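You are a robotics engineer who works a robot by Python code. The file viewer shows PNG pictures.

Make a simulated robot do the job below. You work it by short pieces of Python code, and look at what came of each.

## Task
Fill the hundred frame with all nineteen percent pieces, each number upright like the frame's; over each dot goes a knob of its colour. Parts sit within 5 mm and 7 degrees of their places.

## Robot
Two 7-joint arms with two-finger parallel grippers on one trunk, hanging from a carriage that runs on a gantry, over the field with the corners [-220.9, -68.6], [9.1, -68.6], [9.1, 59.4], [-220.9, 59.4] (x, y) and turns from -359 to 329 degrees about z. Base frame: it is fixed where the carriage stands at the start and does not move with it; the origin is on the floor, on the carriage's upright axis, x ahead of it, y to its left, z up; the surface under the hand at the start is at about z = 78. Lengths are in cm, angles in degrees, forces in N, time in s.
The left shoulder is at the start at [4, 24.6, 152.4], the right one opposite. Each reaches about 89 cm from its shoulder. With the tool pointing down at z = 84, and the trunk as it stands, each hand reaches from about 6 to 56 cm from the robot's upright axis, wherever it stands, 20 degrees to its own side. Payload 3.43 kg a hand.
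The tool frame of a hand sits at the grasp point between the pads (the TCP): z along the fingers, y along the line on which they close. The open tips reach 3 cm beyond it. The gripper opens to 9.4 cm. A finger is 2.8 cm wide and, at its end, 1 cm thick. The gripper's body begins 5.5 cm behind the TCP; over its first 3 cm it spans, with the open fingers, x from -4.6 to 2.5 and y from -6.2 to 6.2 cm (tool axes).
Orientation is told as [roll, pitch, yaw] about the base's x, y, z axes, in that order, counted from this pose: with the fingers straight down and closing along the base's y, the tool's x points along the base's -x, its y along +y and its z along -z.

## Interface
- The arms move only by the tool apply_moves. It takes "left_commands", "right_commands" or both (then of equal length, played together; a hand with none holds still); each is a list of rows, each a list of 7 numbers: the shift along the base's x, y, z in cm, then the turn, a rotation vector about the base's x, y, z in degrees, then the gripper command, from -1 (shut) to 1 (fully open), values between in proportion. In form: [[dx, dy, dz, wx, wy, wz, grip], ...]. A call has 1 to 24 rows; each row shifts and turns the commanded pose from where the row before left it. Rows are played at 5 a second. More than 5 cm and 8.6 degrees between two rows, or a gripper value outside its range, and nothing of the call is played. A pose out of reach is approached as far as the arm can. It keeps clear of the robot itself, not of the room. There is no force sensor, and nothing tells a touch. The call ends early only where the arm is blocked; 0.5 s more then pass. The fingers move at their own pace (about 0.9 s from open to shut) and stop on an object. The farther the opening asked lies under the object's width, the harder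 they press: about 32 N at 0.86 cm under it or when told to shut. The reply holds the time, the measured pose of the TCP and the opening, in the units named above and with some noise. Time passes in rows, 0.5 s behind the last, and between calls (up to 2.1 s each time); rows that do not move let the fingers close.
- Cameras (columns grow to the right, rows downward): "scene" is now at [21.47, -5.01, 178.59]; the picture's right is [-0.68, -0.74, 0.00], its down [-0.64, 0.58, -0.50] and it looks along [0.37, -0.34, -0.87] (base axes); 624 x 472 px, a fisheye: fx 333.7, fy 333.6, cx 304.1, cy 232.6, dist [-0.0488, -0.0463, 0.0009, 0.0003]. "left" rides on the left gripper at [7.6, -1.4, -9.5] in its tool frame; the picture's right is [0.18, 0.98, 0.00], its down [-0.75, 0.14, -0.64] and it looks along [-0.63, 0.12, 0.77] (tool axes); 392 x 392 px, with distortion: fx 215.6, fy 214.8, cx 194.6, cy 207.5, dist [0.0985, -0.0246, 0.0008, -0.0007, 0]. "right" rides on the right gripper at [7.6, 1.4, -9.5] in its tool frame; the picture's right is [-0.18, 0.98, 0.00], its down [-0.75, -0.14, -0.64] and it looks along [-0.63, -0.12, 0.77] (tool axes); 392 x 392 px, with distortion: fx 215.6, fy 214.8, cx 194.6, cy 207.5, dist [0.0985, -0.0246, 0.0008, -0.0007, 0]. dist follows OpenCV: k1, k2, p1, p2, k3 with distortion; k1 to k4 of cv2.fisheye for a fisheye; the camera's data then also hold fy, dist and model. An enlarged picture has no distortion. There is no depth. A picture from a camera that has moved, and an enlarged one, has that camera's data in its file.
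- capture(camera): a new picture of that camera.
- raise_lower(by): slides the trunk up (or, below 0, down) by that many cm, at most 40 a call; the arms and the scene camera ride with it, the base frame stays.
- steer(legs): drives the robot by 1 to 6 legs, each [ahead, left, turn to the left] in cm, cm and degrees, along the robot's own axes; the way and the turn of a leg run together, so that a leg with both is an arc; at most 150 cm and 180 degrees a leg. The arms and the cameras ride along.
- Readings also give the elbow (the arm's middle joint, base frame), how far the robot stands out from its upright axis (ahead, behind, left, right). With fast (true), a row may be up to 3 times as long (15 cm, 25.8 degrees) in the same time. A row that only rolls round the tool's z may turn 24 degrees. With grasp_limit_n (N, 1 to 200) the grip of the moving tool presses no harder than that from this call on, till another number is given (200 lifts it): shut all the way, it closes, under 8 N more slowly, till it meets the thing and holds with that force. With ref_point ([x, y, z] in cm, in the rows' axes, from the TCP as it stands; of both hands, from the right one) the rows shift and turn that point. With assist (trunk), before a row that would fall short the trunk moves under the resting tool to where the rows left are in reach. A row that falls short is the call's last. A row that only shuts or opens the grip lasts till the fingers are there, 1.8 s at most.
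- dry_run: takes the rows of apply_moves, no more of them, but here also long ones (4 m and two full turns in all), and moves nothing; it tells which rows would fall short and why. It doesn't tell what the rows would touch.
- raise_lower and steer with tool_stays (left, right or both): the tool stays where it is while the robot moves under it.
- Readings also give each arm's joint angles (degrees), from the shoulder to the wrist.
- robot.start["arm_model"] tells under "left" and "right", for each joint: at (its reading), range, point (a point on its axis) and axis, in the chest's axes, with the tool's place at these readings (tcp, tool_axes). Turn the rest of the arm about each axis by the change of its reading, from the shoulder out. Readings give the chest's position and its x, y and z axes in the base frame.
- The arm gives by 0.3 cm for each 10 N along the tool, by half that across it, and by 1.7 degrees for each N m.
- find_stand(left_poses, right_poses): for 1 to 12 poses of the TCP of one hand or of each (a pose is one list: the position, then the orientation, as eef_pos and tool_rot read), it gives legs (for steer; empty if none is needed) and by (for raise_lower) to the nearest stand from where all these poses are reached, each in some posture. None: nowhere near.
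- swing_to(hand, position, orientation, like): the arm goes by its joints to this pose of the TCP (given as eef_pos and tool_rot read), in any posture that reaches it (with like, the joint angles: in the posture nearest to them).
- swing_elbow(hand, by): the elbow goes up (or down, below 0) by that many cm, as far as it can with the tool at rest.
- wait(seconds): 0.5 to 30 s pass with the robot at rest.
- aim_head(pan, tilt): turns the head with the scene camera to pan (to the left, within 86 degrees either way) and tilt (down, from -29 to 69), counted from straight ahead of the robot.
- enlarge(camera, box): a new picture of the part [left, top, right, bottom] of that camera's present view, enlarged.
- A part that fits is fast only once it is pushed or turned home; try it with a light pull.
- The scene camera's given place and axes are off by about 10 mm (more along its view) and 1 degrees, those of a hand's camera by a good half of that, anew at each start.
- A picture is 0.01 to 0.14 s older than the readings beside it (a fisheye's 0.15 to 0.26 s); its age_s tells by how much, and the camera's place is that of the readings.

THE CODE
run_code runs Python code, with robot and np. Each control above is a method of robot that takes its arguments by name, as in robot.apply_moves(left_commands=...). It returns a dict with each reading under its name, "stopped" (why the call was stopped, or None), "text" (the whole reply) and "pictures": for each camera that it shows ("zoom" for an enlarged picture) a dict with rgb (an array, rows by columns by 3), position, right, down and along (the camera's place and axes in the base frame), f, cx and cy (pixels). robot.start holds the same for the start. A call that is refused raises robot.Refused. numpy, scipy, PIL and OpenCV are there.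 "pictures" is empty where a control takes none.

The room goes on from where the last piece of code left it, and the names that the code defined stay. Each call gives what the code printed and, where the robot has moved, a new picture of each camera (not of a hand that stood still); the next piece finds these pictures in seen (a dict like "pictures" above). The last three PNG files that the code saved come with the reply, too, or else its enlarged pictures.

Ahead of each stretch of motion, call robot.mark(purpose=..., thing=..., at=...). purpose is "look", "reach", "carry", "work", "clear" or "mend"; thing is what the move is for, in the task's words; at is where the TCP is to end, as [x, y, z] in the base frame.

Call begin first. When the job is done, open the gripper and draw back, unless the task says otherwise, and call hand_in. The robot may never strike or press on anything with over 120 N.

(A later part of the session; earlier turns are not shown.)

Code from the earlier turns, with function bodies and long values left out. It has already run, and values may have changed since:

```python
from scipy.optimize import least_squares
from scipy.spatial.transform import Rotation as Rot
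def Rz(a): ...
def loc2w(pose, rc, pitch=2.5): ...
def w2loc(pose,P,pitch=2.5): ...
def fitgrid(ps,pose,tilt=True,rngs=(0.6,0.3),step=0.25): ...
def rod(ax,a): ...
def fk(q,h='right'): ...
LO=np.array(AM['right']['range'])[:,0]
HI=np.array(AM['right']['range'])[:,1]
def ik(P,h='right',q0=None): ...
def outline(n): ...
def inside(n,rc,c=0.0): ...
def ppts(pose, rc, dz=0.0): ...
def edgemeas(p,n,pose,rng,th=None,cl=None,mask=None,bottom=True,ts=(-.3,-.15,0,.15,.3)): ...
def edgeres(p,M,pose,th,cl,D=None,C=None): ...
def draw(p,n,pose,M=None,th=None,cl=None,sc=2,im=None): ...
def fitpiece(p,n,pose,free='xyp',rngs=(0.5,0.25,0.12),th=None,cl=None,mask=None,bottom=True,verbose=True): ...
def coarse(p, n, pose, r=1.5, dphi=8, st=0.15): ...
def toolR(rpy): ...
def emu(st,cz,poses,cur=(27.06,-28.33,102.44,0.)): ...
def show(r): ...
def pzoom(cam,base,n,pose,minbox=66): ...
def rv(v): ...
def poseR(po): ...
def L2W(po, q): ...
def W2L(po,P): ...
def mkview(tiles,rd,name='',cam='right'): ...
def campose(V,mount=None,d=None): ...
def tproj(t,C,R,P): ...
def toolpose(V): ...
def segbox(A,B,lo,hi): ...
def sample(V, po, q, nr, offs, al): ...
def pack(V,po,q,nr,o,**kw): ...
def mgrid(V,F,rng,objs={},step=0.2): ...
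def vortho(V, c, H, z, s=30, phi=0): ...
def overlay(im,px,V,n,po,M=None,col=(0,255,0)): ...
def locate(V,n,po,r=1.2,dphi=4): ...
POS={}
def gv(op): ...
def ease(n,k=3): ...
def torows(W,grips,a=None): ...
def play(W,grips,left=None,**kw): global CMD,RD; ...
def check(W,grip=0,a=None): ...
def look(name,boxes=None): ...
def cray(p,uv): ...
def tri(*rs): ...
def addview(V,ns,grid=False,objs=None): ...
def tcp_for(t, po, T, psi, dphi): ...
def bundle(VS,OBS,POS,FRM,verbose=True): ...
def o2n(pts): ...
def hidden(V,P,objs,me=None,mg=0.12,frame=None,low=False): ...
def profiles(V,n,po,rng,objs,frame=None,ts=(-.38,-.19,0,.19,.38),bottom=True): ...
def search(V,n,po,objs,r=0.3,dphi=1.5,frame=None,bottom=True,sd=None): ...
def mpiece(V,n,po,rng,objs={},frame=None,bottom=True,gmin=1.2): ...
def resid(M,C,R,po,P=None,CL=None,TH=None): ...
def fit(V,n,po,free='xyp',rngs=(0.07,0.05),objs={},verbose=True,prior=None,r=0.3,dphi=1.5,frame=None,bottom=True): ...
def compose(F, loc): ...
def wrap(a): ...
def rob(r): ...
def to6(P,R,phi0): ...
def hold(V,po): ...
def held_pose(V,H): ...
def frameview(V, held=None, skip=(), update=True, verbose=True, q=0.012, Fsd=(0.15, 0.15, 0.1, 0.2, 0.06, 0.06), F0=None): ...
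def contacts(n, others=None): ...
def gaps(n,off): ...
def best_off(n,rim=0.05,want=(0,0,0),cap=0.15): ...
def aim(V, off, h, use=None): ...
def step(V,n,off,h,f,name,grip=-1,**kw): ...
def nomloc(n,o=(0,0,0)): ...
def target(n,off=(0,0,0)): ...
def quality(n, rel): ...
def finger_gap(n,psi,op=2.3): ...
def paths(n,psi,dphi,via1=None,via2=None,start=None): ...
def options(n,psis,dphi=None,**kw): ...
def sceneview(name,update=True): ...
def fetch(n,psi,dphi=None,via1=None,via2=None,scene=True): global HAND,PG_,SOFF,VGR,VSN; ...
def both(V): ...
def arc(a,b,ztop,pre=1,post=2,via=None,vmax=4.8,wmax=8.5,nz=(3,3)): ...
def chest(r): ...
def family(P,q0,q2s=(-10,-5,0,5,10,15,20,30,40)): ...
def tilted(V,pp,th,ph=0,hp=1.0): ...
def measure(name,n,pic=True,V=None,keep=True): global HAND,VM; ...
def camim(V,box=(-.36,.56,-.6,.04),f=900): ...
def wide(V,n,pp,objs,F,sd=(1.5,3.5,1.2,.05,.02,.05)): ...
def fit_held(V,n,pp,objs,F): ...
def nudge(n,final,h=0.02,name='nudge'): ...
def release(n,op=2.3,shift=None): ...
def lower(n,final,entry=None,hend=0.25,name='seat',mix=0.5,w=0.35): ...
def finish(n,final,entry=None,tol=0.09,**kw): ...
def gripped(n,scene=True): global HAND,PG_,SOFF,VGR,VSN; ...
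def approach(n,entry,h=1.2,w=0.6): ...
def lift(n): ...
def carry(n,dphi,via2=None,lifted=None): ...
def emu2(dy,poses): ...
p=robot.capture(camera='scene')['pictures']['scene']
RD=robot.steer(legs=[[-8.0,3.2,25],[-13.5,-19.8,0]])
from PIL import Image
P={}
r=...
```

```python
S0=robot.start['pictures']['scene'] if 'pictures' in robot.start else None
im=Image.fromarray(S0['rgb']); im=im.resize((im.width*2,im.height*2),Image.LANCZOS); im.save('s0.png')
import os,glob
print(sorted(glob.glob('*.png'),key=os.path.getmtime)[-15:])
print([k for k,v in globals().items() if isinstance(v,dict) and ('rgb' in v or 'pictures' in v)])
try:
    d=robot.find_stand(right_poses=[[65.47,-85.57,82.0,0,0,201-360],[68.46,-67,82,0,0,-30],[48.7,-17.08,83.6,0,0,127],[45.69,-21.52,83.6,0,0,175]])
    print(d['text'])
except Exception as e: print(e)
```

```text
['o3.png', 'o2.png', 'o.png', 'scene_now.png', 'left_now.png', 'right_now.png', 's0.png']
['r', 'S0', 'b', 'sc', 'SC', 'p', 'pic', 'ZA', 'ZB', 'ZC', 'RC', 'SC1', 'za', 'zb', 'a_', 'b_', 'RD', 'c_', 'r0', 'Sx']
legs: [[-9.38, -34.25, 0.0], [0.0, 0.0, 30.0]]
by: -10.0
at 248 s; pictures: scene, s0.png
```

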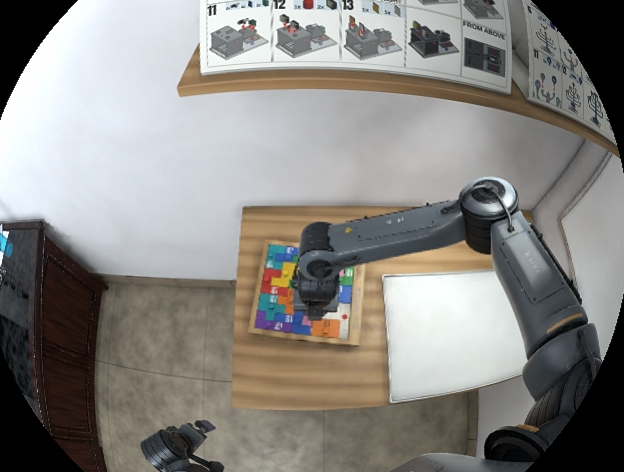

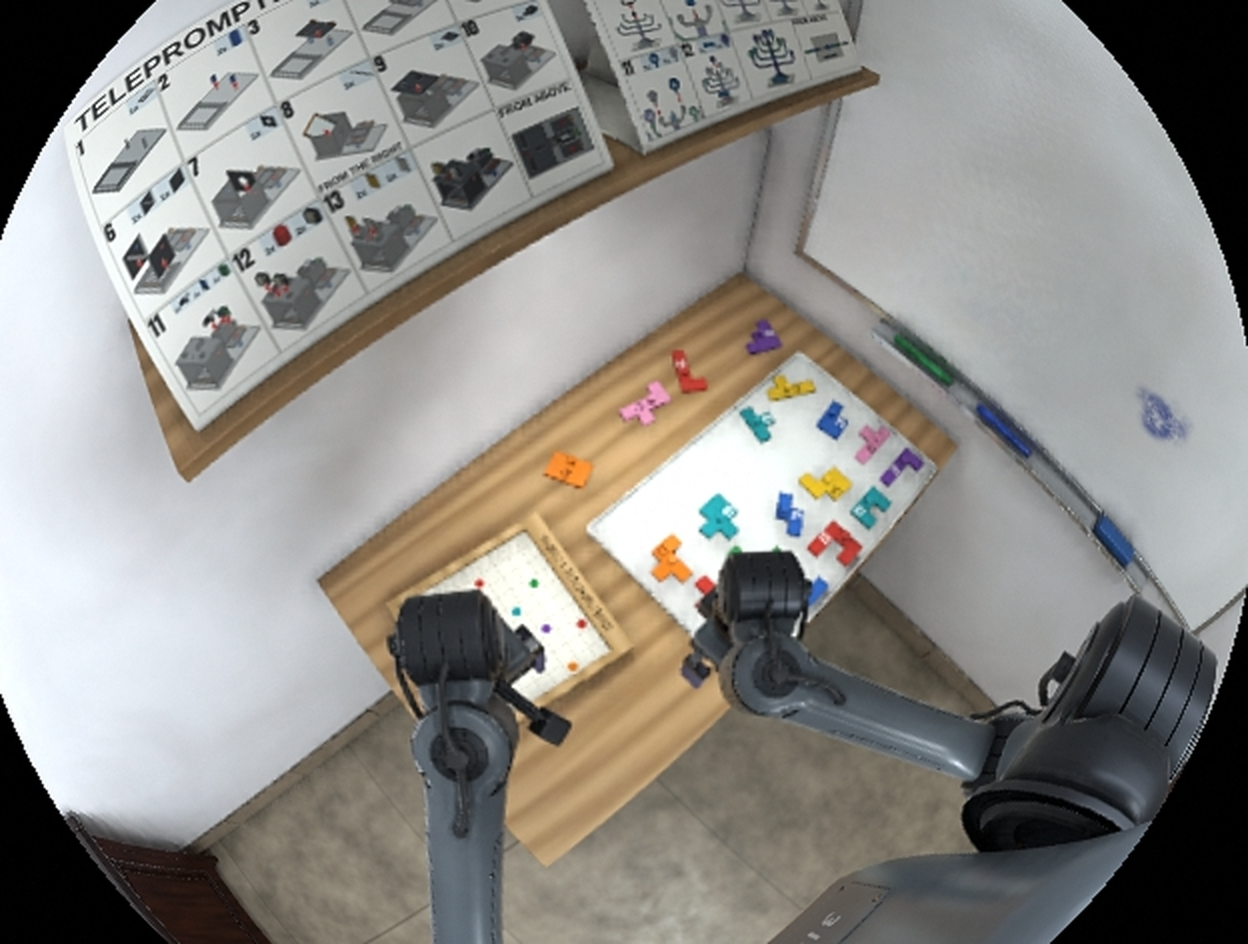

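```python
AM=robot.start['arm_model']['right']
print(AM)
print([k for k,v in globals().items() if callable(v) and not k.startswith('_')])
import inspect
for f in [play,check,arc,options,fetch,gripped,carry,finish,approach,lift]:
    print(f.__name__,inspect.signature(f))
```

```text
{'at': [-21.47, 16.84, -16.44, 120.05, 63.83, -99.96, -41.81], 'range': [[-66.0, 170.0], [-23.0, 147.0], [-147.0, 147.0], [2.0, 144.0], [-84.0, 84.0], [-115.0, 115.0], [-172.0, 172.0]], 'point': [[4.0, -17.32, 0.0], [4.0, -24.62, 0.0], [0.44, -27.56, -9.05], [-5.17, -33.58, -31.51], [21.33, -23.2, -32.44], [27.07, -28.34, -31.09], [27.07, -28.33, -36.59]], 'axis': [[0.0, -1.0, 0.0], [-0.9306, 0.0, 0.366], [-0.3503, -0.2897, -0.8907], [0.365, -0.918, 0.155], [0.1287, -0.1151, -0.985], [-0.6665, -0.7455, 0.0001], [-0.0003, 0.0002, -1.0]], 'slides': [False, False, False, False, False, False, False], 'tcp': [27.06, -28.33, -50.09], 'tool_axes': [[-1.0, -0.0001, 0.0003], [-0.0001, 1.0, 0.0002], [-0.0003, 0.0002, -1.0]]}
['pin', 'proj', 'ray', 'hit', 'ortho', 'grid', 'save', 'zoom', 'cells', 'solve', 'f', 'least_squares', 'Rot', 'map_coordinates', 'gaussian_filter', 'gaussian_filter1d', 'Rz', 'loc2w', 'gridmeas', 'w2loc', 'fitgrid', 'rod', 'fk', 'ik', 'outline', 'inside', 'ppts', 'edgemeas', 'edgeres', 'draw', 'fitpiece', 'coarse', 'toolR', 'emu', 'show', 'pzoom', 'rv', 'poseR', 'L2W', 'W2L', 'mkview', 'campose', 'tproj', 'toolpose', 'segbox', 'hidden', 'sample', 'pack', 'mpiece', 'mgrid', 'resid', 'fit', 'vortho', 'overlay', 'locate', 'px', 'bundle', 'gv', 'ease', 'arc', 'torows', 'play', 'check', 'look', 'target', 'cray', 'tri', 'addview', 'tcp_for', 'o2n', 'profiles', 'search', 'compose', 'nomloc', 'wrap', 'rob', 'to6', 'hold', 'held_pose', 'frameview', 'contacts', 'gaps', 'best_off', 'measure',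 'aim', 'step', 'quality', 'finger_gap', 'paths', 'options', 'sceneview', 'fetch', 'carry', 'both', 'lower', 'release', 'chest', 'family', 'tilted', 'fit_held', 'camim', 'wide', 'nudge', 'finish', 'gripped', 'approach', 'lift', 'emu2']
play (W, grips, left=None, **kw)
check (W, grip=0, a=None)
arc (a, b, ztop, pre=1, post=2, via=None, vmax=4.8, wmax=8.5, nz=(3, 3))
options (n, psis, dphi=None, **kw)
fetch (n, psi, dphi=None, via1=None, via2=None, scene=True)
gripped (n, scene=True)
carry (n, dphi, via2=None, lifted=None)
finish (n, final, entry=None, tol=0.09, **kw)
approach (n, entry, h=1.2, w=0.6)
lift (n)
at 248 s; pictures: none, as the robot has not moved
```

```python
qn=np.array(RD['right_joint angles'])
p,R,pts,ax=fk(qn); print(p,np.round(pts,1))
mx=max(np.linalg.norm(fk(np.r_[qn[:3],a,qn[4:]])[2][5]-pts[1]) for a in range(2,40)); print('max',mx)
def fam(cpos,hd,pose,q0,label=''):
    Rc=Rz(hd) if Rz(hd).shape==(3,3) else None
    out=[]
    rng=np.random.default_rng(0)
    Pt=Rc.T@(np.array(pose[:3])-cpos); Rt=Rc.T@toolR([0,0,pose[3]])
    for k in range(40):
        qs=rng.uniform(LO,HI)
        def f(q):
            p,R,pts,_=fk(q); return np.r_[p-Pt,20*Rot.from_matrix(R@Rt.T).as_rotvec()]
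        s=least_squares(f,qs,bounds=(LO,HI),max_nfev=60)
        if np.linalg.norm(s.fun)<0.05:
            e=cpos+Rc@fk(s.x)[2][3]
            out.append(np.r_[s.x,e])
    out=np.array(out)
    print(label,pose,len(out))
    if len(out):
        out=out[np.argsort(out[:,-1])]
        for o in out[np.unique(np.linspace(0,len(out)-1,7).astype(int))]: print('   ',np.round(o[:7]).astype(int),np.round(o[7:],1))
    return out
print(Rz(10))
```

```text
Traceback (most recent call last):
  File "code107", line 2, in <module>
    p,R,pts,ax=fk(qn); print(p,np.round(pts,1))
               ~~^^^^
  File "code8", line 6, in fk
    m=AM[h]; R=np.eye(3); t=np.zeros(3); pts=[]; axs=[]
      ~~^^^
KeyError: 'right'
at 248 s; pictures: none, as the robot has not moved
```

```python
AM=robot.start['arm_model']
qn=np.array(RD['right_joint angles'])
o=fk(qn); print(len(o)); p,R,pts,ax=o; print(p,np.round(pts,1))
mx=max(np.linalg.norm(fk(np.r_[qn[:3],a,qn[4:]])[2][5]-pts[1]) for a in range(2,40)); print('max',mx)
print(Rz(10),LO,HI)
def fam(cpos,hd,pose,label='',N=40):
    c,s_=np.cos(np.radians(hd)),np.sin(np.radians(hd)); Rc=np.array([[c,-s_,0],[s_,c,0],[0,0,1]])
    out=[]; cpos=np.array(cpos,float)
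    rng=np.random.default_rng(0)
    Pt=Rc.T@(np.array(pose[:3])-cpos); Rt=Rc.T@toolR([0,0,pose[3]])
    for k in range(N):
        qs=rng.uniform(LO,HI)
        def f_(q):
            p,R,pts,_=fk(q); return np.r_[p-Pt,20*Rot.from_matrix(R@Rt.T).as_rotvec()]
        s=least_squares(f_,qs,bounds=(LO,HI),max_nfev=60)
        if np.linalg.norm(s.fun)<0.05:
            e=cpos+Rc@fk(s.x)[2][3]
            out.append(np.r_[s.x,e])
    out=np.array(out)
    print(label,pose,len(out))
    if len(out):
        out=out[np.argsort(out[:,-1])]
        for o in out[np.unique(np.linspace(0,len(out)-1,7).astype(int))]: print('   ',np.round(o[:7]).astype(int),np.round(o[7:],1))
    return out
_=fam([3.27,-17.22,140.39],24.6,[46.12,-13.21,87.89,176.5],'now')
for ps in [[65.47,-85.57,82,201],[48.7,-17.08,83.5,127],[68.46,-67,82,-30],[68.46,-67,82,175],[45.69,-21.5,83.5,175],[45.69,-21.5,83.5,20]]:
    _=fam([3.3,-32,128],24.6,ps)
```

```text
4
[ 40.6580868  -14.11640943 -52.30642178] [[  4.  -17.3   0. ]
 [  4.  -24.6   0. ]
 [ 12.1 -29.6  -3.6]
 [ 32.  -38.5 -13.3]
 [ 43.1 -15.5 -26. ]
 [ 40.6 -14.1 -33.3]
 [ 40.6 -14.1 -38.8]]
max 66.2952490223029
[[ 0.98480775 -0.17364818  0.        ]
 [ 0.17364818  0.98480775  0.        ]
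 [ 0.          0.          1.        ]] [ -66.  -23. -147.    2.  -84. -115. -172.] [170. 147. 147. 144.  84. 115. 172.]
now [46.12, -13.21, 87.89, 176.5] 7
    [  -1   -3   -7   96  -31  -96 -114] [ 18.3 -35.  106.5]
    [   2    4  -27   95   40  -97 -164] [ 20.9 -37.2 106.6]
    [   3    5  -30   94   49  -97 -171] [ 21.8 -37.  106.7]
    [ 53  31 -86  90 -73 -31  -9] [ 45.8 -40.9 122.2]
    [ 55  31 -89  90 -72 -29  -8] [ 46.3 -40.6 123. ]
    [  66   29 -105   92  -64  -22   -2] [ 48.4 -38.9 127. ]
    [  83   21 -131   95  -47  -10   11] [ 50.3 -33.5 134.2]
 [65.47, -85.57, 82, 201] 16
    [ 21  30  51  57  14 -93 113] [ 36.  -64.9 102.4]
    [ 28  32  46  48  48 -89  82] [ 39.  -64.4 104.6]
    [  33   62  -18   26  -76  -25 -141] [ 40.  -74.7 115.7]
    [  40   66  -45   30  -73   -7 -131] [ 40.5 -75.1 117.4]
    [  46   68  -63   34  -69    4 -124] [ 40.6 -75.5 118.6]
    [  52   70  -77   38  -66   10 -118] [ 40.7 -75.8 119.6]
    [ 88  47 147  51  41  30 -19] [ 47.7 -67.5 124.7]
 [48.7, -17.08, 83.5, 127] 11
    [  15   -4  -28   90   14 -105  -88] [ 26.  -44.4  96.2]
    [  17   -2  -34   88   30 -106  -98] [ 27.4 -44.8  96.5]
    [ 65  15 -84  77 -83 -23  47] [ 47.2 -45.2 114. ]
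    [ 65  15 -84  77 -83 -23  47] [ 47.3 -45.1 114.1]
    [ 67  15 -87  78 -81 -21  48] [ 47.6 -45.1 114.9]
    [ 71  15 -94  79 -78 -17  50] [ 48.3 -44.7 116.7]
    [  93    6 -130   85  -50    6   68] [ 48.6 -39.6 128. ]
 [68.46, -67, 82, -30] 16
    [ 19  16  36  74   6 -99  10] [ 33.6 -57.4  98.6]
    [ 29  25  47  53 -83 -96  87] [ 38.8 -60.9 103. ]
    [ 29  25  47  53 -84 -95  87] [ 38.8 -61.  103.1]
    [ 32  55 -22  54 -83 -32 123] [ 40.6 -71.7 112.1]
    [ 37  59 -37  56 -79 -22 127] [ 41.2 -72.6 114.3]
    [ 67  66 -93  63 -64   2 143] [ 43.5 -73.2 121.2]
    [  97   25  147   71   32   22 -140] [ 51.1 -54.5 129.1]
 [68.46, -67, 82, 175] 18
    [ 20  17  31  72  25 -99 150] [ 34.1 -57.7  98.9]
    [ 23  20  24  67  52 -99 128] [ 35.9 -58.  100.1]
    [  29   25   47   53  -84  -96 -118] [ 38.8 -61.  103.1]
    [ 62   9  83  54  82 -30  60] [ 47.3 -48.4 112.7]
    [ 44  62 -53  58 -75 -14 -73] [ 41.8 -73.2 116.4]
    [  94   60 -142   69  -44   17  -45] [ 46.  -70.8 126.9]
    [ 97  25 147  71  33  22  15] [ 51.1 -54.5 129.1]
 [45.69, -21.5, 83.5, 175] 13
    [   8    1  -30  101   17 -108 -138] [ 23.7 -48.9  94.8]
    [  19    9  -48   96   59 -113 -162] [ 30.1 -50.1  96.6]
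    [  21   10  -52   95   67 -115 -166] [ 31.5 -50.1  97.2]
    [ 65  22 -88  91 -82 -23   7] [ 48.2 -49.5 114.4]
    [ 66  22 -89  91 -82 -23   7] [ 48.3 -49.5 114.6]
    [ 68  22 -93  92 -79 -21   8] [ 48.7 -49.2 115.8]
    [  89   16 -122   96  -58   -4   19] [ 50.2 -45.  125.7]
 [45.69, -21.5, 83.5, 20] 14
    [   5   -5  -19  101   -9 -108   33] [ 21.  -46.8  94.7]
    [   7  -22    5   95  -65 -115   65] [ 18.5 -38.6  97.1]
    [ 63  22 -86  91 -84 -25 161] [ 47.9 -49.6 113.6]
    [ 64  22 -87  91 -83 -24 161] [ 48.  -49.6 113.9]
    [ 66  22 -89  92 -82 -22 162] [ 48.3 -49.4 114.8]
    [  75   21 -102   93  -73  -15  166] [ 49.6 -48.3 118.7]
    [ 104    1 -147  100  -33    6 -172] [ 47.3 -38.  133.7]
at 248 s; pictures: none, as the robot has not moved
```

```python
CMD=np.r_[RD['right_eef_pos'],RD['right_tool_rot'][2]]
a=CMD.copy(); b=np.array([53,-37,99.5,190.])
s=np.array([0.06,0.19,0.36,0.53,0.70,0.85,0.96,1.0])
sz=np.array([0.15,0.36,0.56,0.72,0.85,0.94,0.99,1.0])
W=a+(b-a)*s[:,None]; W[:,2]=a[2]+(b[2]-a[2])*sz
rows=torows(W,gv(3.1))
L=[[0,0,float(d),0,0,0,1] for d in np.diff(np.r_[0,s])*11.5]
print(np.round(rows,2))
d=robot.dry_run(right_commands=rows,left_commands=L); print(d['text'])
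```

```text
[[ 0.41 -1.43  1.74  0.    0.    0.81 -0.34]
 [ 0.89 -3.09  2.44  0.    0.    1.75 -0.34]
 [ 1.17 -4.04  2.32  0.    0.    2.3  -0.34]
 [ 1.17 -4.04  1.86  0.    0.    2.29 -0.34]
 [ 1.17 -4.04  1.51  0.    0.    2.29 -0.34]
 [ 1.03 -3.57  1.04  0.    0.    2.03 -0.34]
 [ 0.76 -2.62  0.58  0.    0.    1.49 -0.34]
 [ 0.28 -0.95  0.12  0.    0.    0.54 -0.34]]
left hand would fall short: row 6, 7 (row 6: joint 4 at its end (1 is at the shoulder); short by 0.7 cm and 0.0 degrees; the last pose is in reach with the trunk moved by 5.0 cm; with assist the robot looks for a place from which the rows are in reach)
at 248 s; pictures: scene
```

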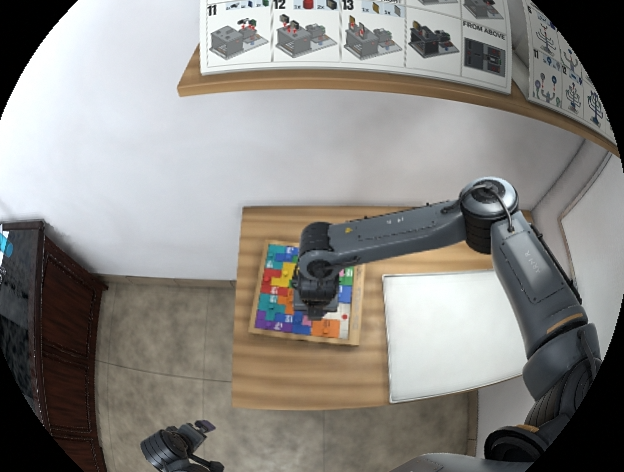

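```python
L=[[float(-1.5*d),float(8*d),float(9*d),0,0,0,1] for d in np.diff(np.r_[0,s])]
d=robot.dry_run(right_commands=rows,left_commands=L); print(d['text'])
if 'short' not in d['text'] or 'no row' in d['text'].lower():
    robot.mark(purpose='reach',thing='purple 6% piece',at=[65.5,-85.6,82.0])
    RD=robot.apply_moves(right_commands=rows,left_commands=L); show(RD); print(RD['text'])
    CMD=W[-1].copy()
```

```text
left hand would fall short: row 6, 7, 8 (row 6: the arm would meet the robot's body; short by 1.7 cm and 0.0 degrees; another posture of the arm reaches the last pose; with assist the robot looks for a place from which the rows are in reach)
at 248 s; pictures: scene
```

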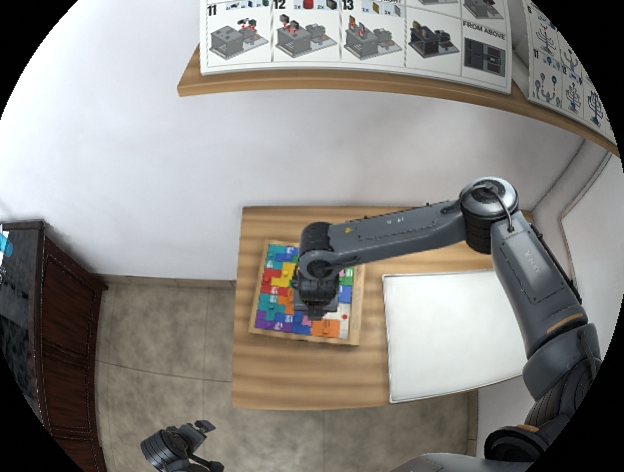

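```python
for v in [(0,0,7),(0,0,8.5),(2,6,8),(3,8,9),(4,10,9),(1,3,9),(2,2,10)]:
    L=[[float(v[0]*d),float(v[1]*d),float(v[2]*d),0,0,0,1] for d in np.diff(np.r_[0,s])]
    d=robot.dry_run(right_commands=rows,left_commands=L); print(v,d['text'][:200])
```

```text
(0, 0, 7) every row is in reach
(0, 0, 8.5) every row is in reach
(2, 6, 8) left hand would fall short: row 7 (row 7: the arm would meet the robot's body; short by 0.7 cm and 0.0 degrees; the last pose is in reach with the trunk moved by -5.0 cm; with assist the robot looks f
(3, 8, 9) left hand would fall short: row 6, 7, 8 (row 6: the arm would meet the robot's body; short by 1.6 cm and 0.0 degrees; another posture of the arm reaches the last pose; with assist the robot looks for 
(4, 10, 9) left hand would fall short: row 5, 6, 7, 8 (row 5: the arm would meet the robot's body; short by 0.8 cm and 0.0 degrees; another posture of the arm reaches the last pose; with assist the robot looks f
(1, 3, 9) every row is in reach
(2, 2, 10) every row is in reach
at 248 s; pictures: scene
```

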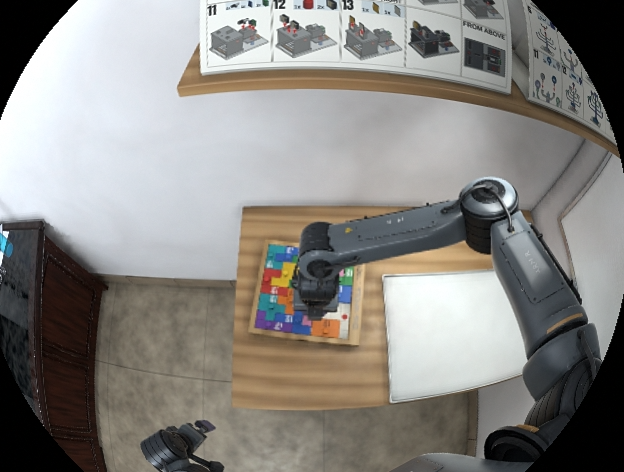

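```python
L=[[0,0,float(8.5*d),0,0,0,1] for d in np.diff(np.r_[0,s])]
robot.mark(purpose='reach',thing='purple 6% piece',at=[65.5,-85.6,82.0])
RD=robot.apply_moves(right_commands=rows,left_commands=L); print(RD['text'])
if not RD['stopped']: CMD=W[-1].copy()
```

```text
clock: 250.1
left_eef_pos: [11.73, 14.15, 98.96]
left_tool_rot: [0.0, 0.1, 54.7]
left_opening: 9.42
left_joint angles: [-37.2, 17.0, -10.9, 143.8, 25.7, -105.3, 24.1]
left_elbow: [-22.89, 7.9, 112.22]
right_eef_pos: [53.12, -36.89, 99.64]
right_tool_rot: [0.0, 0.3, -169.9]
right_opening: 3.11
right_joint angles: [79.2, 71.8, -103.6, 113.2, -69.0, -12.5, -36.1]
right_elbow: [42.08, -60.98, 136.64]
left joints allow a turn about the tool's z of: [10.0, -150.0]
right joints allow a turn about the tool's z of: [210.0, -130.0]
trunk travel left (down, up): [-55.6, 22.5]
robot x, y, heading: [3.81, -17.19, 24.8]
stands out: [46.9, 20.8, 40.7, 63.2]
chest position: [3.3, -17.33, 140.0]
chest axes: [[0.9094, 0.416, 0.0001], [-0.416, 0.9094, 0.0001], [0.0, -0.0002, 1.0]]
head pan, tilt: [-25.1, 62.1]
at 250 s; pictures: scene, right, left
```

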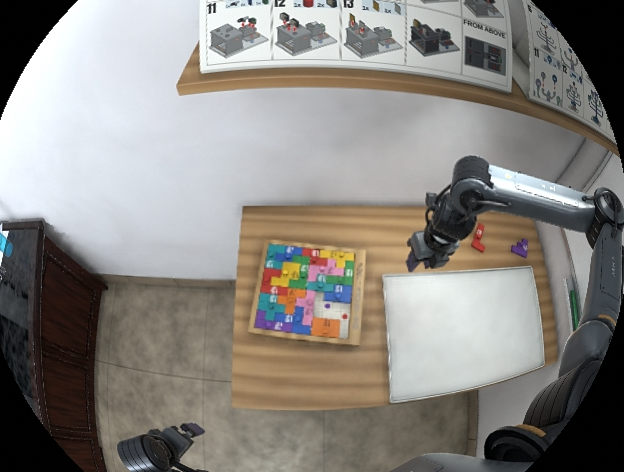

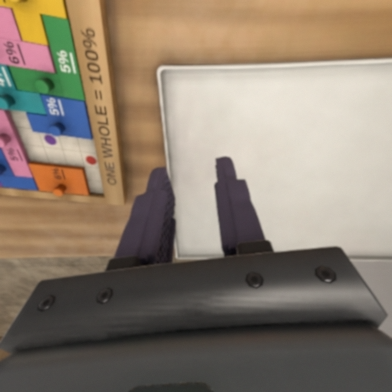

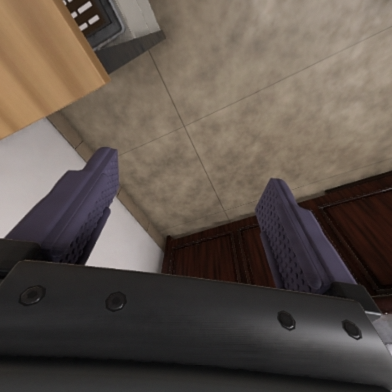

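```python
RD=robot.steer(legs=[[-6.66,-14.55,0]]); print(RD['text'])
CMD=np.r_[RD['right_eef_pos'],RD['right_tool_rot'][2]%360]
```

```text
clock: 251.8
left_eef_pos: [11.74, 14.13, 98.95]
left_tool_rot: [0.0, 0.1, 54.7]
left_opening: 9.42
left_joint angles: [-37.1, 17.0, -10.9, 143.7, 25.7, -105.3, 24.1]
left_elbow: [-22.89, 7.9, 112.22]
right_eef_pos: [53.12, -36.9, 99.61]
right_tool_rot: [-0.1, 0.3, -170.0]
right_opening: 3.11
right_joint angles: [79.1, 71.8, -103.6, 113.1, -68.9, -12.4, -36.0]
right_elbow: [42.08, -60.98, 136.64]
trunk travel left (down, up): [-55.3, 22.8]
robot x, y, heading: [3.81, -17.19, 24.8]
stands out: [46.9, 20.8, 40.6, 63.2]
chest position: [3.3, -17.34, 140.0]
chest axes: [[0.9094, 0.416, 0.0], [-0.416, 0.9094, 0.0], [0.0, 0.0, 1.0]]
head pan, tilt: [-25.1, 62.1]
stopped in leg 1: the robot was blocked (the scanner: something stands in the base's way); the commanded pose is now the measured one
at 252 s; pictures: scene
```

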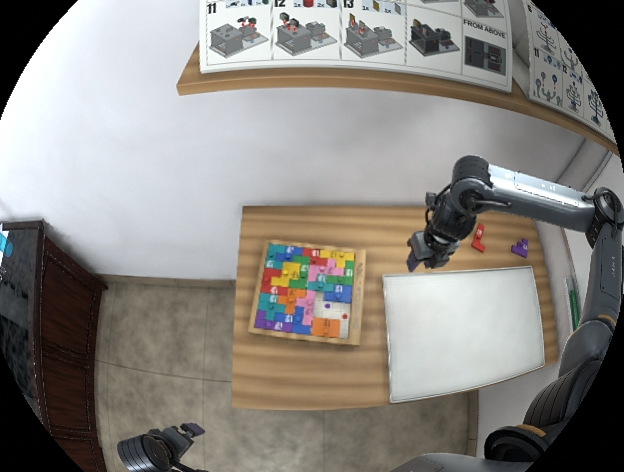

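```python
import cv2
r=robot.capture(camera='left'); pl=r['pictures']['left']
K=np.array([[215.6,0,194.6],[0,214.8,207.5],[0,0,1]]); D=np.array([0.0985,-0.0246,0.0008,-0.0007,0])
def lhit(u,v,z):
    x=cv2.undistortPoints(np.array([[[u,v]]],float),K,D)[0,0]
    d=np.array(pl['right'])*x[0]+np.array(pl['down'])*x[1]+np.array(pl['along'])
    return np.array(pl['position'])+d*(z-pl['position'][2])/d[2]
for uv in [(110,82),(104,80),(45,0),(0,138)]: print(uv,np.round(lhit(*uv,77.8),1),np.round(lhit(*uv,75.0),1))
Tl=np.array(RD['left_eef_pos']); Rl=toolR(RD['left_tool_rot'])
for pt in [(2.5,6.2,-5.5),(-4.6,6.2,-5.5),(2.5,-6.2,-5.5),(-4.6,-6.2,-5.5),(7.6,-1.4,-9.5),(0,0,-19)]: print(pt,np.round(Tl+Rl@pt,1))
for cz in [116,112,108]:
    _=fam([3.3,-17.34,cz],24.6,[65.47,-85.57,82,22],'cz %d'%cz,N=20)
_=fam([3.3,-17.34,140],24.6,[60.9,-81.1,92,22],'pre',N=20)
_=fam([3.3,-17.34,112],24.6,[60.9,-81.1,92,22],'pre low',N=20)
a=CMD.copy(); b=np.array([60.9,-81.1,92,22.])
def line(a,b,N,k=3):
    v=np.minimum(1,np.minimum((np.arange(N)+1)/k,(N-np.arange(N))/k)); s=np.cumsum(v)/v.sum()
    return a+(b-a)*s[:,None]
W=line(a,b,22); print(np.abs(np.diff(W,axis=0)).max(0)); print(check(W,gv(3.1)))
```

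```text
(110, 82) [20.2  8.1 77.8] [21.3  8.2 75. ]
(104, 80) [20.7  7.6 77.8] [21.8  7.7 75. ]
(45, 0) [21.4  0.2 77.8] [22.5 -0.5 75. ]
(0, 138) [38.4  7.6 77.8] [41.2  7.7 75. ]
(2.5, 6.2, -5.5) [  5.2  15.7 104.5]
(-4.6, 6.2, -5.5) [  9.3  21.5 104.4]
(2.5, -6.2, -5.5) [ 15.4   8.5 104.5]
(-4.6, -6.2, -5.5) [ 19.5  14.3 104.4]
(7.6, -1.4, -9.5) [  8.5   7.1 108.5]
(0, 0, -19) [ 11.8  14.2 117.9]
cz 116 [65.47, -85.57, 82, 22] 4
    [ 35  56  50  28   2 -91 -69] [ 39.8 -60.1 103.3]
    [ 34  58  52  27 -12 -91 -56] [ 39.3 -60.8 103.7]
    [ 42  57  44  22  22 -88 -86] [ 41.1 -59.6 105.1]
    [ 58  62  34   4  28 -79 -92] [ 42.2 -60.4 110.6]
cz 112 [65.47, -85.57, 82, 22] 7
    [ 35  59  53  31 -23 -96 -46] [ 39.2 -61.4 100.6]
    [ 37  61  52  26 -31 -94 -39] [ 39.1 -62.1 101.9]
    [  64   62   28    6   39  -82 -102] [ 42.9 -60.  108.2]
    [ 58  71  24   2 -38 -80 -32] [ 39.8 -63.3 109.1]
    [-66 113 -22  35  -1  64 112] [ 41.4 -61.9 114.2]
    [-66 113 -22  35  -1  64 112] [ 41.4 -61.9 114.2]
    [-66 113 -22  35  -1  64 112] [ 41.4 -61.9 114.2]
cz 108 [65.47, -85.57, 82, 22] 7
    [ 51  70  37  13 -46 -91 -25] [ 39.2 -63.6 103.7]
    [ 59  72  28   7 -46 -87 -25] [ 39.3 -63.8 105.5]
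    [ 67  73  17   2 -44 -84 -27] [ 39.6 -63.7 107.2]
    [  75   64   18    2   44  -84 -106] [ 43.1 -60.  107.2]
    [115  68 143  29  36  67 144] [ 40.7 -62.5 110.4]
    [-59 114 -19  35 -25  66  92] [ 41.5 -61.5 112. ]
    [125  65 147  39   2  65 115] [ 41.1 -61.6 113.3]
pre [60.9, -81.1, 92, 22] 5
    [ 16  45  62  34 -30 -81 -39] [ 34.8 -58.7 119.4]
    [  46   57 -113    2  -47   53   66] [ 41.2 -56.6 124.6]
    [  51   64 -109   16  -48   44   65] [ 41.  -59.3 128.2]
    [  51   64 -109   16  -48   43   65] [ 41.  -59.3 128.2]
    [  44   54   66    3   47  -57 -115] [ 41.2 -59.2 128.4]
pre low [60.9, -81.1, 92, 22] 4
    [-22 105  -2  44 -84  27  50] [ 36.4 -65.2 119.2]
    [124  50 103  53  69  41 165] [ 43.8 -56.4 122.4]
    [-16 113 -25  54 -67  42  64] [ 36.  -64.3 122.9]
    [-30 131 -59  68  10  56 120] [ 39.1 -58.2 128.5]
[0.389  2.21   0.3805 8.4   ]
ok
at 252 s; pictures: scene
```

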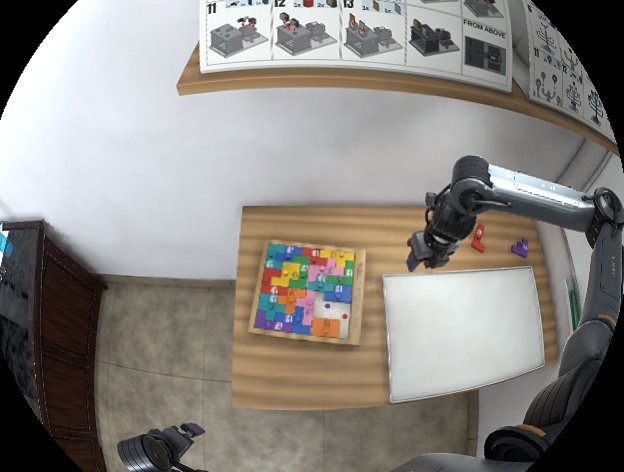

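```python
def Rc_(hd):
    c,s_=np.cos(np.radians(hd)),np.sin(np.radians(hd)); return np.array([[c,-s_,0],[s_,c,0],[0,0,1]])
def ik2(cpos,hd,pose,q0,q5=None):
    Rc=Rc_(hd); cpos=np.array(cpos,float); Pt=Rc.T@(np.array(pose[:3])-cpos); Rt=Rc.T@toolR([0,0,pose[3]])
    def f_(q):
        p,R,pts,_=fk(q); return np.r_[p-Pt,20*Rot.from_matrix(R@Rt.T).as_rotvec(),0.001*(q-q0),0 if q5 is None else 0.01*(q[4]-q5)]
    s=least_squares(f_,np.clip(q0,LO+.1,HI-.1),bounds=(LO,HI),max_nfev=100)
    return s.x,cpos+Rc@fk(s.x)[2][3],np.linalg.norm(s.fun[:6])
q0=np.array([20,45,55,35,-10,-78,-55.])
for cz,pose in [(140,[60.9,-81.1,92,22]),(130,[60.9,-81.1,92,22]),(115,[60.9,-81.1,92,22]),(115,[65.47,-85.57,87,22]),(115,[65.47,-85.57,82,22]),(130,[65.47,-85.57,100.5,22]),(130,[58,-52,92,-15]),(130,[48.7,-17.1,83.5,-52]),(130,[68.46,-67,82,-60]),(130,[45.7,-21.5,83.5,145])]:
    q,e,res=ik2([3.3,-17.34,cz],24.6,pose,q0,q5=0); print(cz,pose,np.round(q),np.round(e,1),round(res,3))
    if cz==140: qT=q.copy()
    q0=q
qa=np.array(RD['right_joint angles']); Rc=Rc_(24.6); cpos=np.array([3.3,-17.34,140])
for t in np.linspace(0,1,11):
    p,R,pts,_=fk(qa+(qT-qa)*t); P_=cpos+Rc@p; Rw=Rc@R
    print(round(t,1),'tcp',np.round(P_,1),'z',np.round(Rw[:,2],2),'wrist',np.round(cpos+Rc@pts[5]),'elbow',np.round(cpos+Rc@pts[3]),'cam',np.round(P_+Rw@[7.6,1.4,-9.5]))
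```

```text
140 [60.9, -81.1, 92, 22] [ 19.  40.  62.  40.  -0. -84. -66.] [ 35.5 -56.1 117.7] 0.0
130 [60.9, -81.1, 92, 22] [  18.   39.   63.   58.   -0. -101.  -67.] [ 35.2 -55.8 107.2] 0.0
115 [60.9, -81.1, 92, 22] [  23.   46.   59.   68.   -0. -115.  -67.] [ 37.3 -57.8  95.9] 1.79
115 [65.47, -85.57, 87, 22] [  35.   57.   50.   37.   -0. -100.  -67.] [ 39.7 -60.3 102.5] 0.0
115 [65.47, -85.57, 82, 22] [ 34.  56.  50.  31.   0. -93. -67.] [ 39.6 -60.2 102.2] 0.0
130 [65.47, -85.57, 100.5, 22] [ 35.  56.  50.  36.  -0. -98. -67.] [ 39.7 -60.2 117.3] 0.0
130 [58, -52, 92, -15] [   7.    7.   43.  107.    0. -115.   -4.] [ 25.7 -41.   97.2] 0.703
130 [48.7, -17.1, 83.5, -52] [  -2.    0.   -9.  107.    0. -105.   85.] [ 19.  -36.9  96.1] 0.001
130 [68.46, -67, 82, -60] [ 24.  29.  48.  52.  -0. -89.  31.] [ 37.1 -49.3 104.8] 0.001
130 [45.7, -21.5, 83.5, 145] [ -5.   6. -19. 109.  84. -98. 172.] [ 18.2 -40.4  96.1] 5.071
0.0 tcp [ 53.  -36.9  99.5] z [ 0.  0. -1.] wrist [ 53. -37. 119.] elbow [ 42. -61. 137.] cam [ 61. -37. 109.]
0.1 tcp [ 64.4 -30.9 104.7] z [ 0.3   0.15 -0.94] wrist [ 59. -34. 123.] elbow [ 43. -60. 136.] cam [ 69. -33. 116.]
0.2 tcp [ 74.4 -27.8 112.4] z [ 0.55  0.24 -0.8 ] wrist [ 64. -32. 128.] elbow [ 44. -58. 134.] cam [ 76. -32. 124.]
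0.3 tcp [ 82.5 -28.7 120.7] z [ 0.75  0.23 -0.62] wrist [ 68. -33. 132.] elbow [ 44. -57. 133.] cam [ 80. -35. 131.]
0.4 tcp [ 88.6 -34.2 127.4] z [ 0.87  0.12 -0.48] wrist [ 72. -36. 136.] elbow [ 44. -57. 131.] cam [ 83. -41. 136.]
0.5 tcp [ 92.1 -43.5 130.7] z [ 0.91 -0.07 -0.42] wrist [ 75. -42. 139.] elbow [ 44. -56. 129.] cam [ 84. -50. 138.]
0.6 tcp [ 92.5 -55.  129.4] z [ 0.84 -0.26 -0.47] wrist [ 76. -50. 138.] elbow [ 43. -56. 127.] cam [ 83. -60. 136.]
0.7 tcp [ 89.3 -66.4 123.4] z [ 0.69 -0.4  -0.61] wrist [ 76. -59. 135.] elbow [ 42. -56. 125.] cam [ 79. -69. 130.]
0.8 tcp [ 82.4 -75.5 113.9] z [ 0.46 -0.41 -0.79] wrist [ 74. -68. 129.] elbow [ 40. -56. 122.] cam [ 73. -77. 121.]
0.9 tcp [ 72.5 -80.6 102.7] z [ 0.21 -0.27 -0.94] wrist [ 69. -76. 121.] elbow [ 38. -56. 120.] cam [ 64. -82. 111.]
1.0 tcp [ 60.9 -81.1  92. ] z [-0. -0. -1.] wrist [ 61. -81. 111.] elbow [ 36. -56. 118.] cam [ 53. -83. 101.]
at 252 s; pictures: none, as the robot has not moved
```

```python
a=CMD.copy(); b=np.array([60.2,-80.4,88,24.])
W=line(a,b,22)
t=np.clip((np.arange(22)+1)/16,0,1); W[:,2]=a[2]+(b[2]-a[2])*(3*t**2-2*t**3)
print(np.abs(np.diff(W,axis=0)).max(0)); c=check(W,gv(3.1)); print(c)
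if c=='ok':
    robot.mark(purpose='reach',thing='purple 6% piece',at=[65.5,-85.6,82.0])
    play(W,gv(3.1)); print(RD['text']); print(CMD)
```

```text
[0.354      2.175      1.08276855 8.3       ]
ok
None t 256.6 R [60.08, -80.5, 87.97] [0.1, 0.3, 23.9] open 3.11 q [45.5, 62.7, -112.9, 18.3, -36.4, 45.0, 74.4] el [40.02, -59.27, 126.47] chest [3.34, -17.31, 140.12]
   cmd [ 60.2 -80.4  88.   24. ] err [-0.12 -0.1  -0.03 -0.1 ]
clock: 256.6
left_eef_pos: [11.75, 14.12, 98.92]
left_tool_rot: [0.0, 0.1, 54.7]
left_opening: 9.42
left_joint angles: [-37.1, 17.0, -10.9, 143.6, 25.8, -105.2, 24.1]
left_elbow: [-22.53, 7.95, 111.98]
right_eef_pos: [60.08, -80.5, 87.97]
right_tool_rot: [0.1, 0.3, 23.9]
right_opening: 3.11
right_joint angles: [45.5, 62.7, -112.9, 18.3, -36.4, 45.0, 74.4]
right_elbow: [40.02, -59.27, 126.47]
right joints allow a turn about the tool's z of: [100.0, -270.0]
trunk travel left (down, up): [-55.3, 22.8]
robot x, y, heading: [3.81, -17.19, 24.8]
stands out: [32.2, 20.8, 40.6, 86.1]
chest position: [3.34, -17.31, 140.12]
chest axes: [[0.9094, 0.416, 0.0], [-0.416, 0.9094, -0.0001], [0.0, 0.0001, 1.0]]
head pan, tilt: [-25.1, 62.1]
[ 60.2 -80.4  88.   24. ]
at 257 s; pictures: scene, right
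```

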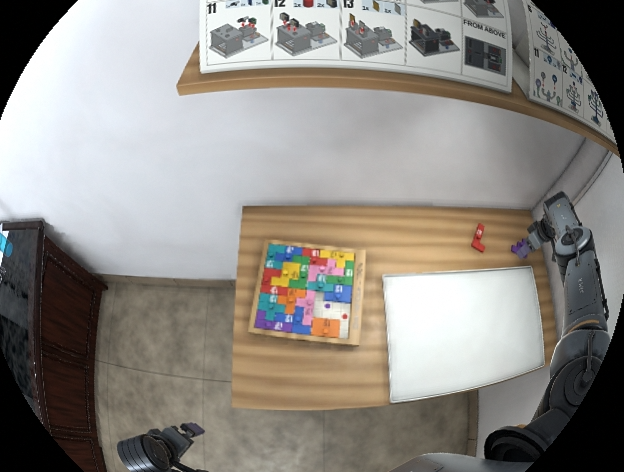

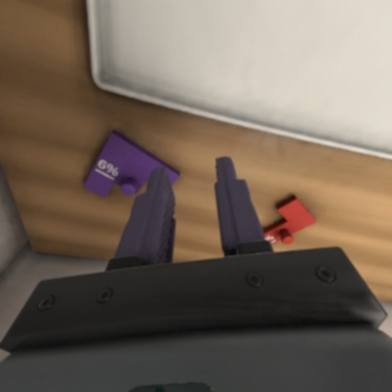

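```python
qa=np.array(RD['right_joint angles']); pose=[60.1,-80.5,88,24]
def solve_q(cz,pose,q0,ez=None,w=0.003):
    Rc=Rc_(24.6); cpos=np.array([3.3,-17.33,cz]); Pt=Rc.T@(np.array(pose[:3])-cpos); Rt=Rc.T@toolR([0,0,pose[3]])
    def f_(q):
        p,R,pts,_=fk(q); return np.r_[p-Pt,20*Rot.from_matrix(R@Rt.T).as_rotvec(),w*(q-q0),0 if ez is None else 0.05*(cz+pts[3][2]-ez)]
    s=least_squares(f_,np.clip(q0,LO+1e-3,HI-1e-3),bounds=(LO,HI),max_nfev=60)
    return s.x,cpos+Rc@fk(s.x)[2][3],np.linalg.norm(s.fun[:6])
q=qa.copy()
for cz in np.arange(140,113,-2):
    q,e,res=solve_q(cz,pose,q); q,e,res=solve_q(cz,pose,q,w=0.0003)
    qq=q.copy(); ee=e.copy()
    for k in range(60):
        qq,ee,r2=solve_q(cz,pose,qq,ez=ee[2]-2,w=0.002)
    print(cz,np.round(q),np.round(e,1),round(res,2),'| lowest',np.round(qq),np.round(ee,1),round(r2,2))
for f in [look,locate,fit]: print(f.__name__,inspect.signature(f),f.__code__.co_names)
```

```text
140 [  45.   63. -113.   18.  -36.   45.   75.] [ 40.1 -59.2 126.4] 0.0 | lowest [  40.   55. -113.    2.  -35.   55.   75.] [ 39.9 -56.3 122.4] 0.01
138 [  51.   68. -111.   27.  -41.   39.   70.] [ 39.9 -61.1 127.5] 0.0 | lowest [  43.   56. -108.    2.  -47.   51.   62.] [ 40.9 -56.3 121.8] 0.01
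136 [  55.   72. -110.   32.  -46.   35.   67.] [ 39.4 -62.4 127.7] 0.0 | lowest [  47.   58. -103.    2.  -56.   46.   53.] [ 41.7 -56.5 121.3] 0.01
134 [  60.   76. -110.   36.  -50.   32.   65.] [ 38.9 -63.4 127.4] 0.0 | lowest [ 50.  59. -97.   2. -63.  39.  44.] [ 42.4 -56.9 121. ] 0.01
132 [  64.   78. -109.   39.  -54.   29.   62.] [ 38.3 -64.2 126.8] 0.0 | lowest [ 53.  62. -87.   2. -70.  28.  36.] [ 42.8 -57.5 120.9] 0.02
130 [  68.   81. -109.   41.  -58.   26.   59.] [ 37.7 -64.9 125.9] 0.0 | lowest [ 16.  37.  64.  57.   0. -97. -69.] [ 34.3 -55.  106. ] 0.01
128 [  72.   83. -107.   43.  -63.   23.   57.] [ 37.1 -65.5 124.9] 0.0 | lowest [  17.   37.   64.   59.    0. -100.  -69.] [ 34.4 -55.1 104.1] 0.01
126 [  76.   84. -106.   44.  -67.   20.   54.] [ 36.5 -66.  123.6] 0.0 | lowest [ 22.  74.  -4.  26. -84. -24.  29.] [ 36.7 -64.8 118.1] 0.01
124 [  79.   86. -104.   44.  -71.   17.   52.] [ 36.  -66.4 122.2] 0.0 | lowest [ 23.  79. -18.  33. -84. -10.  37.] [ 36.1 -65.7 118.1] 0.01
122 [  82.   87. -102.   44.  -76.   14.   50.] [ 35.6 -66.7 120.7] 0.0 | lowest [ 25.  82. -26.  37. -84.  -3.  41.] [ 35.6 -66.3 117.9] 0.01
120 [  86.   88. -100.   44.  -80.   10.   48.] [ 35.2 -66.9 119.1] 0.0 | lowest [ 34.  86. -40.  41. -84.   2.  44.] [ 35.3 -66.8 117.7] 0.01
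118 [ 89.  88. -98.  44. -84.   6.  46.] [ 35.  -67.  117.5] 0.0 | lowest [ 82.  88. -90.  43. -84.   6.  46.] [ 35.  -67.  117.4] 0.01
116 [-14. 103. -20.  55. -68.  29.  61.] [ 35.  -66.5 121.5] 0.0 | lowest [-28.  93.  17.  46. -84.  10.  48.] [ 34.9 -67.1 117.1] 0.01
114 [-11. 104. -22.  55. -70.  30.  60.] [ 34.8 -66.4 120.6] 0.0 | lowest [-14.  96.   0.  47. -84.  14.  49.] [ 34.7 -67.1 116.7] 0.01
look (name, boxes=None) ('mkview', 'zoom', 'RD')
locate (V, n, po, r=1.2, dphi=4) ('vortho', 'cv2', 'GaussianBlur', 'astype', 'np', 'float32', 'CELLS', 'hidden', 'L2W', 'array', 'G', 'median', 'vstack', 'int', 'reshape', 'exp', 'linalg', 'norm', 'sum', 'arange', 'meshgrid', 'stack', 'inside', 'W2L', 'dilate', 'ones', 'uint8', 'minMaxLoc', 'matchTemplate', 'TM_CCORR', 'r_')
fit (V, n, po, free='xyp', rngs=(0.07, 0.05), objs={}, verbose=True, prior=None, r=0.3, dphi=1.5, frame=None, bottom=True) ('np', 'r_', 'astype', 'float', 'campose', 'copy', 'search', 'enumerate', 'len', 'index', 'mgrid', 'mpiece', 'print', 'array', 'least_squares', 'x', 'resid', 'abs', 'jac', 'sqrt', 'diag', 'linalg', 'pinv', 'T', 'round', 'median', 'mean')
at 257 s; pictures: none, as the robot has not moved
```

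```python
def swivel_scan(cz,pose,q0):
    # walk the null space from elbow-out to elbow-down; report tightest q4 and q5
    q,e,res=solve_q(cz,pose,q0); q,e,res=solve_q(cz,pose,q,w=0.0003)
    Rc=Rc_(24.6); cpos=np.array([3.3,-17.33,cz]); Pt=Rc.T@(np.array(pose[:3])-cpos); Rt=Rc.T@toolR([0,0,pose[3]])
    def F(q):
        p,R,pts,_=fk(q); return np.r_[p-Pt,20*Rot.from_matrix(R@Rt.T).as_rotvec()]
    def J(q): return np.array([(F(q+1e-3*np.eye(7)[i])-F(q))/1e-3 for i in range(7)]).T
    d=np.array([0,0,1,0,0,-1,-1.]); tr=[]
    for k in range(200):
        n_=np.linalg.svd(J(q))[2][-1]; n_*=np.sign(n_@d); d=n_; q=q+3*n_
        for _ in range(2): q=q-np.linalg.pinv(J(q))@F(q)
        tr.append(np.r_[q,cz+fk(q)[2][3][2]])
        if q[4]>-10 and q[5]<-40: break
    return np.array(tr)
for cz,pose in [(134,[60.1,-80.5,88,24]),(132,[60.1,-80.5,88,24]),(131,[60.1,-80.5,88,24]),(130,[60.1,-80.5,88,24]),(129,[60.1,-80.5,88,24]),(128,[60.1,-80.5,88,24]),(127,[60.1,-80.5,88,24]),(140,[56,-76.4,88,24]),(140,[55,-75.4,88,24]),(140,[54,-74.4,88,24])]:
    tr=swivel_scan(cz,pose,qa); print(cz,pose[:2],'min q4 %.0f min q5 %.0f'%(tr[:,3].min(),tr[:,4].min()),'end',np.round(tr[-1]),'max rise %.2f'%np.diff(tr[:,7]).max())
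V=look('pre_purple')
for n in ['purple6','red5']:
    try:
        po=np.array(POS[n],float); print(n,po)
        o=fit(V,n,po,free='xyp',r=0.8,dphi=3); print(o[0])
    except Exception as e: print('fail',e)
```

```text
134 [60.1, -80.5] min q4 -29 min q5 -65 end [  66.   76. -120.   39.  -45.   34.   69.  128.] max rise 0.33
132 [60.1, -80.5] min q4 -33 min q5 -72 end [  26.   46. -122.  -32.  -14.   83.   98.  108.] max rise 0.21
131 [60.1, -80.5] min q4 -35 min q5 -75 end [  84.   58. -219.   42.   54.   29.  159.  127.] max rise 0.34
130 [60.1, -80.5] min q4 -36 min q5 -76 end [ 84.  68.   1. -36.  -9. -51. -61. 132.] max rise 0.29
129 [60.1, -80.5] min q4 -37 min q5 -76 end [ 88.  68.  -4. -37.  -9. -52. -61. 132.] max rise 0.29
128 [60.1, -80.5] min q4 -39 min q5 -77 end [ 92.  69.  -7. -39.  -8. -52. -62. 132.] max rise 0.30
127 [60.1, -80.5] min q4 -40 min q5 -77 end [ 96.  68. -12. -40. -10. -52. -60. 131.] max rise 0.30
140 [56, -76.4] min q4 36 min q5 -72 end [ 10.  26.  68.  60. -10. -88. -60. 112.] max rise -0.04
140 [55, -75.4] min q4 43 min q5 -74 end [  9.  24.  69.  64.  -9. -89. -61. 111.] max rise -0.03
140 [54, -74.4] min q4 48 min q5 -77 end [  8.  21.  69.  68. -10. -91. -60. 110.] max rise -0.03
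purple6 [ 65.46957841 -85.57220317  78.74057208 156.25670475   0.           0.        ]
purple6  n= 56 [ 65.494 -85.795  78.741 156.326   0.      0.   ] med 0.0031 inl 1.00 sd [0.003 0.003 0.05 ]
[ 65.4941732  -85.79481972  78.74057208 156.32592378   0.           0.        ]
red5 [  68.46311852  -67.00447798   78.74057208 -122.99762003    0.            0.        ]
red5     n= 37 [  68.517  -67.227   78.741 -123.533    0.       0.   ] med 0.0102 inl 0.84 sd [0.005 0.006 0.138]
[  68.51679592  -67.2270934    78.74057208 -123.53271337    0.            0.        ]
at 257 s; pictures: 1426_zoom.png, 1427_zoom.png, 1428_zoom.png
```

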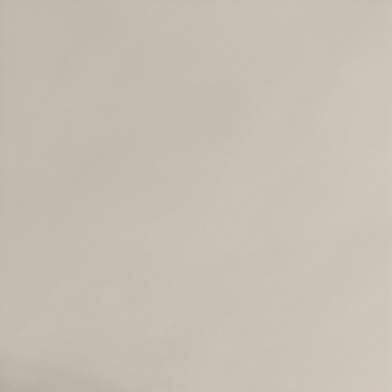

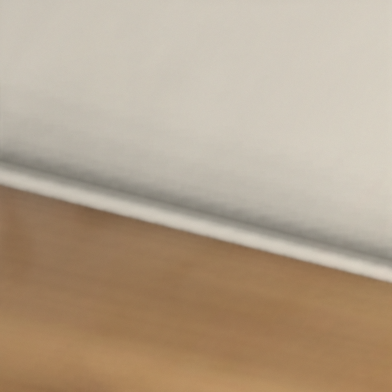

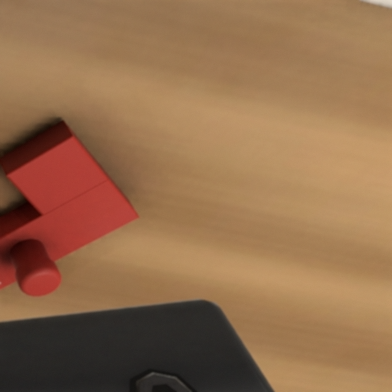

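```python
for n in ['purple6','red5']:
    POS[n]=np.array(POS[n],float)
POS['purple6'][:2]=[65.49,-85.78]; POS['red5'][:2]=[68.50,-67.15]
for xy in [(57.5,-77.8),(57,-77.3),(56.5,-76.8)]:
    tr=swivel_scan(140,[*xy,88,24],qa); print(xy,'min q4 %.0f min q5 %.0f'%(tr[:,3].min(),tr[:,4].min()),'end',np.round(tr[-1]),'max rise %.2f'%np.diff(tr[:,7]).max())
W=line(CMD.copy(),np.array([56.2,-76.5,87.6,24]),3,k=2); c=check(W,gv(3.1)); print(c)
if c=='ok':
    play(W,gv(3.1))
    RD=robot.swing_elbow(hand='right',by=-16); print(RD['text'])
```

```text
(57.5, -77.8) min q4 21 min q5 -68 end [ 12.  31.  67.  52. -10. -85. -60. 113.] max rise -0.05
(57, -77.3) min q4 28 min q5 -70 end [ 11.  29.  67.  55.  -9. -86. -60. 113.] max rise -0.04
(56.5, -76.8) min q4 33 min q5 -71 end [ 10.  28.  67.  57.  -9. -87. -60. 112.] max rise -0.04
ok
None t 257.5 R [56.17, -76.53, 87.68] [-0.2, 0.3, 24.1] open 3.11 q [41.1, 79.1, -94.5, 52.2, -40.3, 21.6, 74.1] el [36.06, -65.44, 132.75] chest [3.34, -17.3, 140.11]
   cmd [ 56.2 -76.5  87.6  24. ] err [-0.03 -0.03  0.08  0.1 ]
clock: 260.8
left_eef_pos: [11.76, 14.11, 98.94]
left_tool_rot: [0.0, 0.1, 54.7]
left_opening: 9.42
left_joint angles: [-37.1, 17.1, -10.9, 143.9, 25.7, -105.5, 24.2]
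left_elbow: [-22.79, 8.05, 111.93]
right_eef_pos: [56.17, -76.52, 87.64]
right_tool_rot: [0.0, 0.1, 24.1]
right_opening: 3.11
right_joint angles: [0.6, 52.8, 34.2, 34.9, -70.4, -46.4, 15.3]
right_elbow: [31.51, -62.46, 120.91]
right hand out of reach, approached as far as the arm can: row 1
trunk travel left (down, up): [-55.3, 22.8]
robot x, y, heading: [3.81, -17.19, 24.8]
stands out: [28.7, 20.8, 40.7, 82.3]
chest position: [3.37, -17.44, 139.78]
chest axes: [[0.9094, 0.4159, 0.0001], [-0.4159, 0.9094, -0.0001], [-0.0001, 0.0001, 1.0]]
head pan, tilt: [-25.1, 62.1]
at 261 s; pictures: scene, right
```

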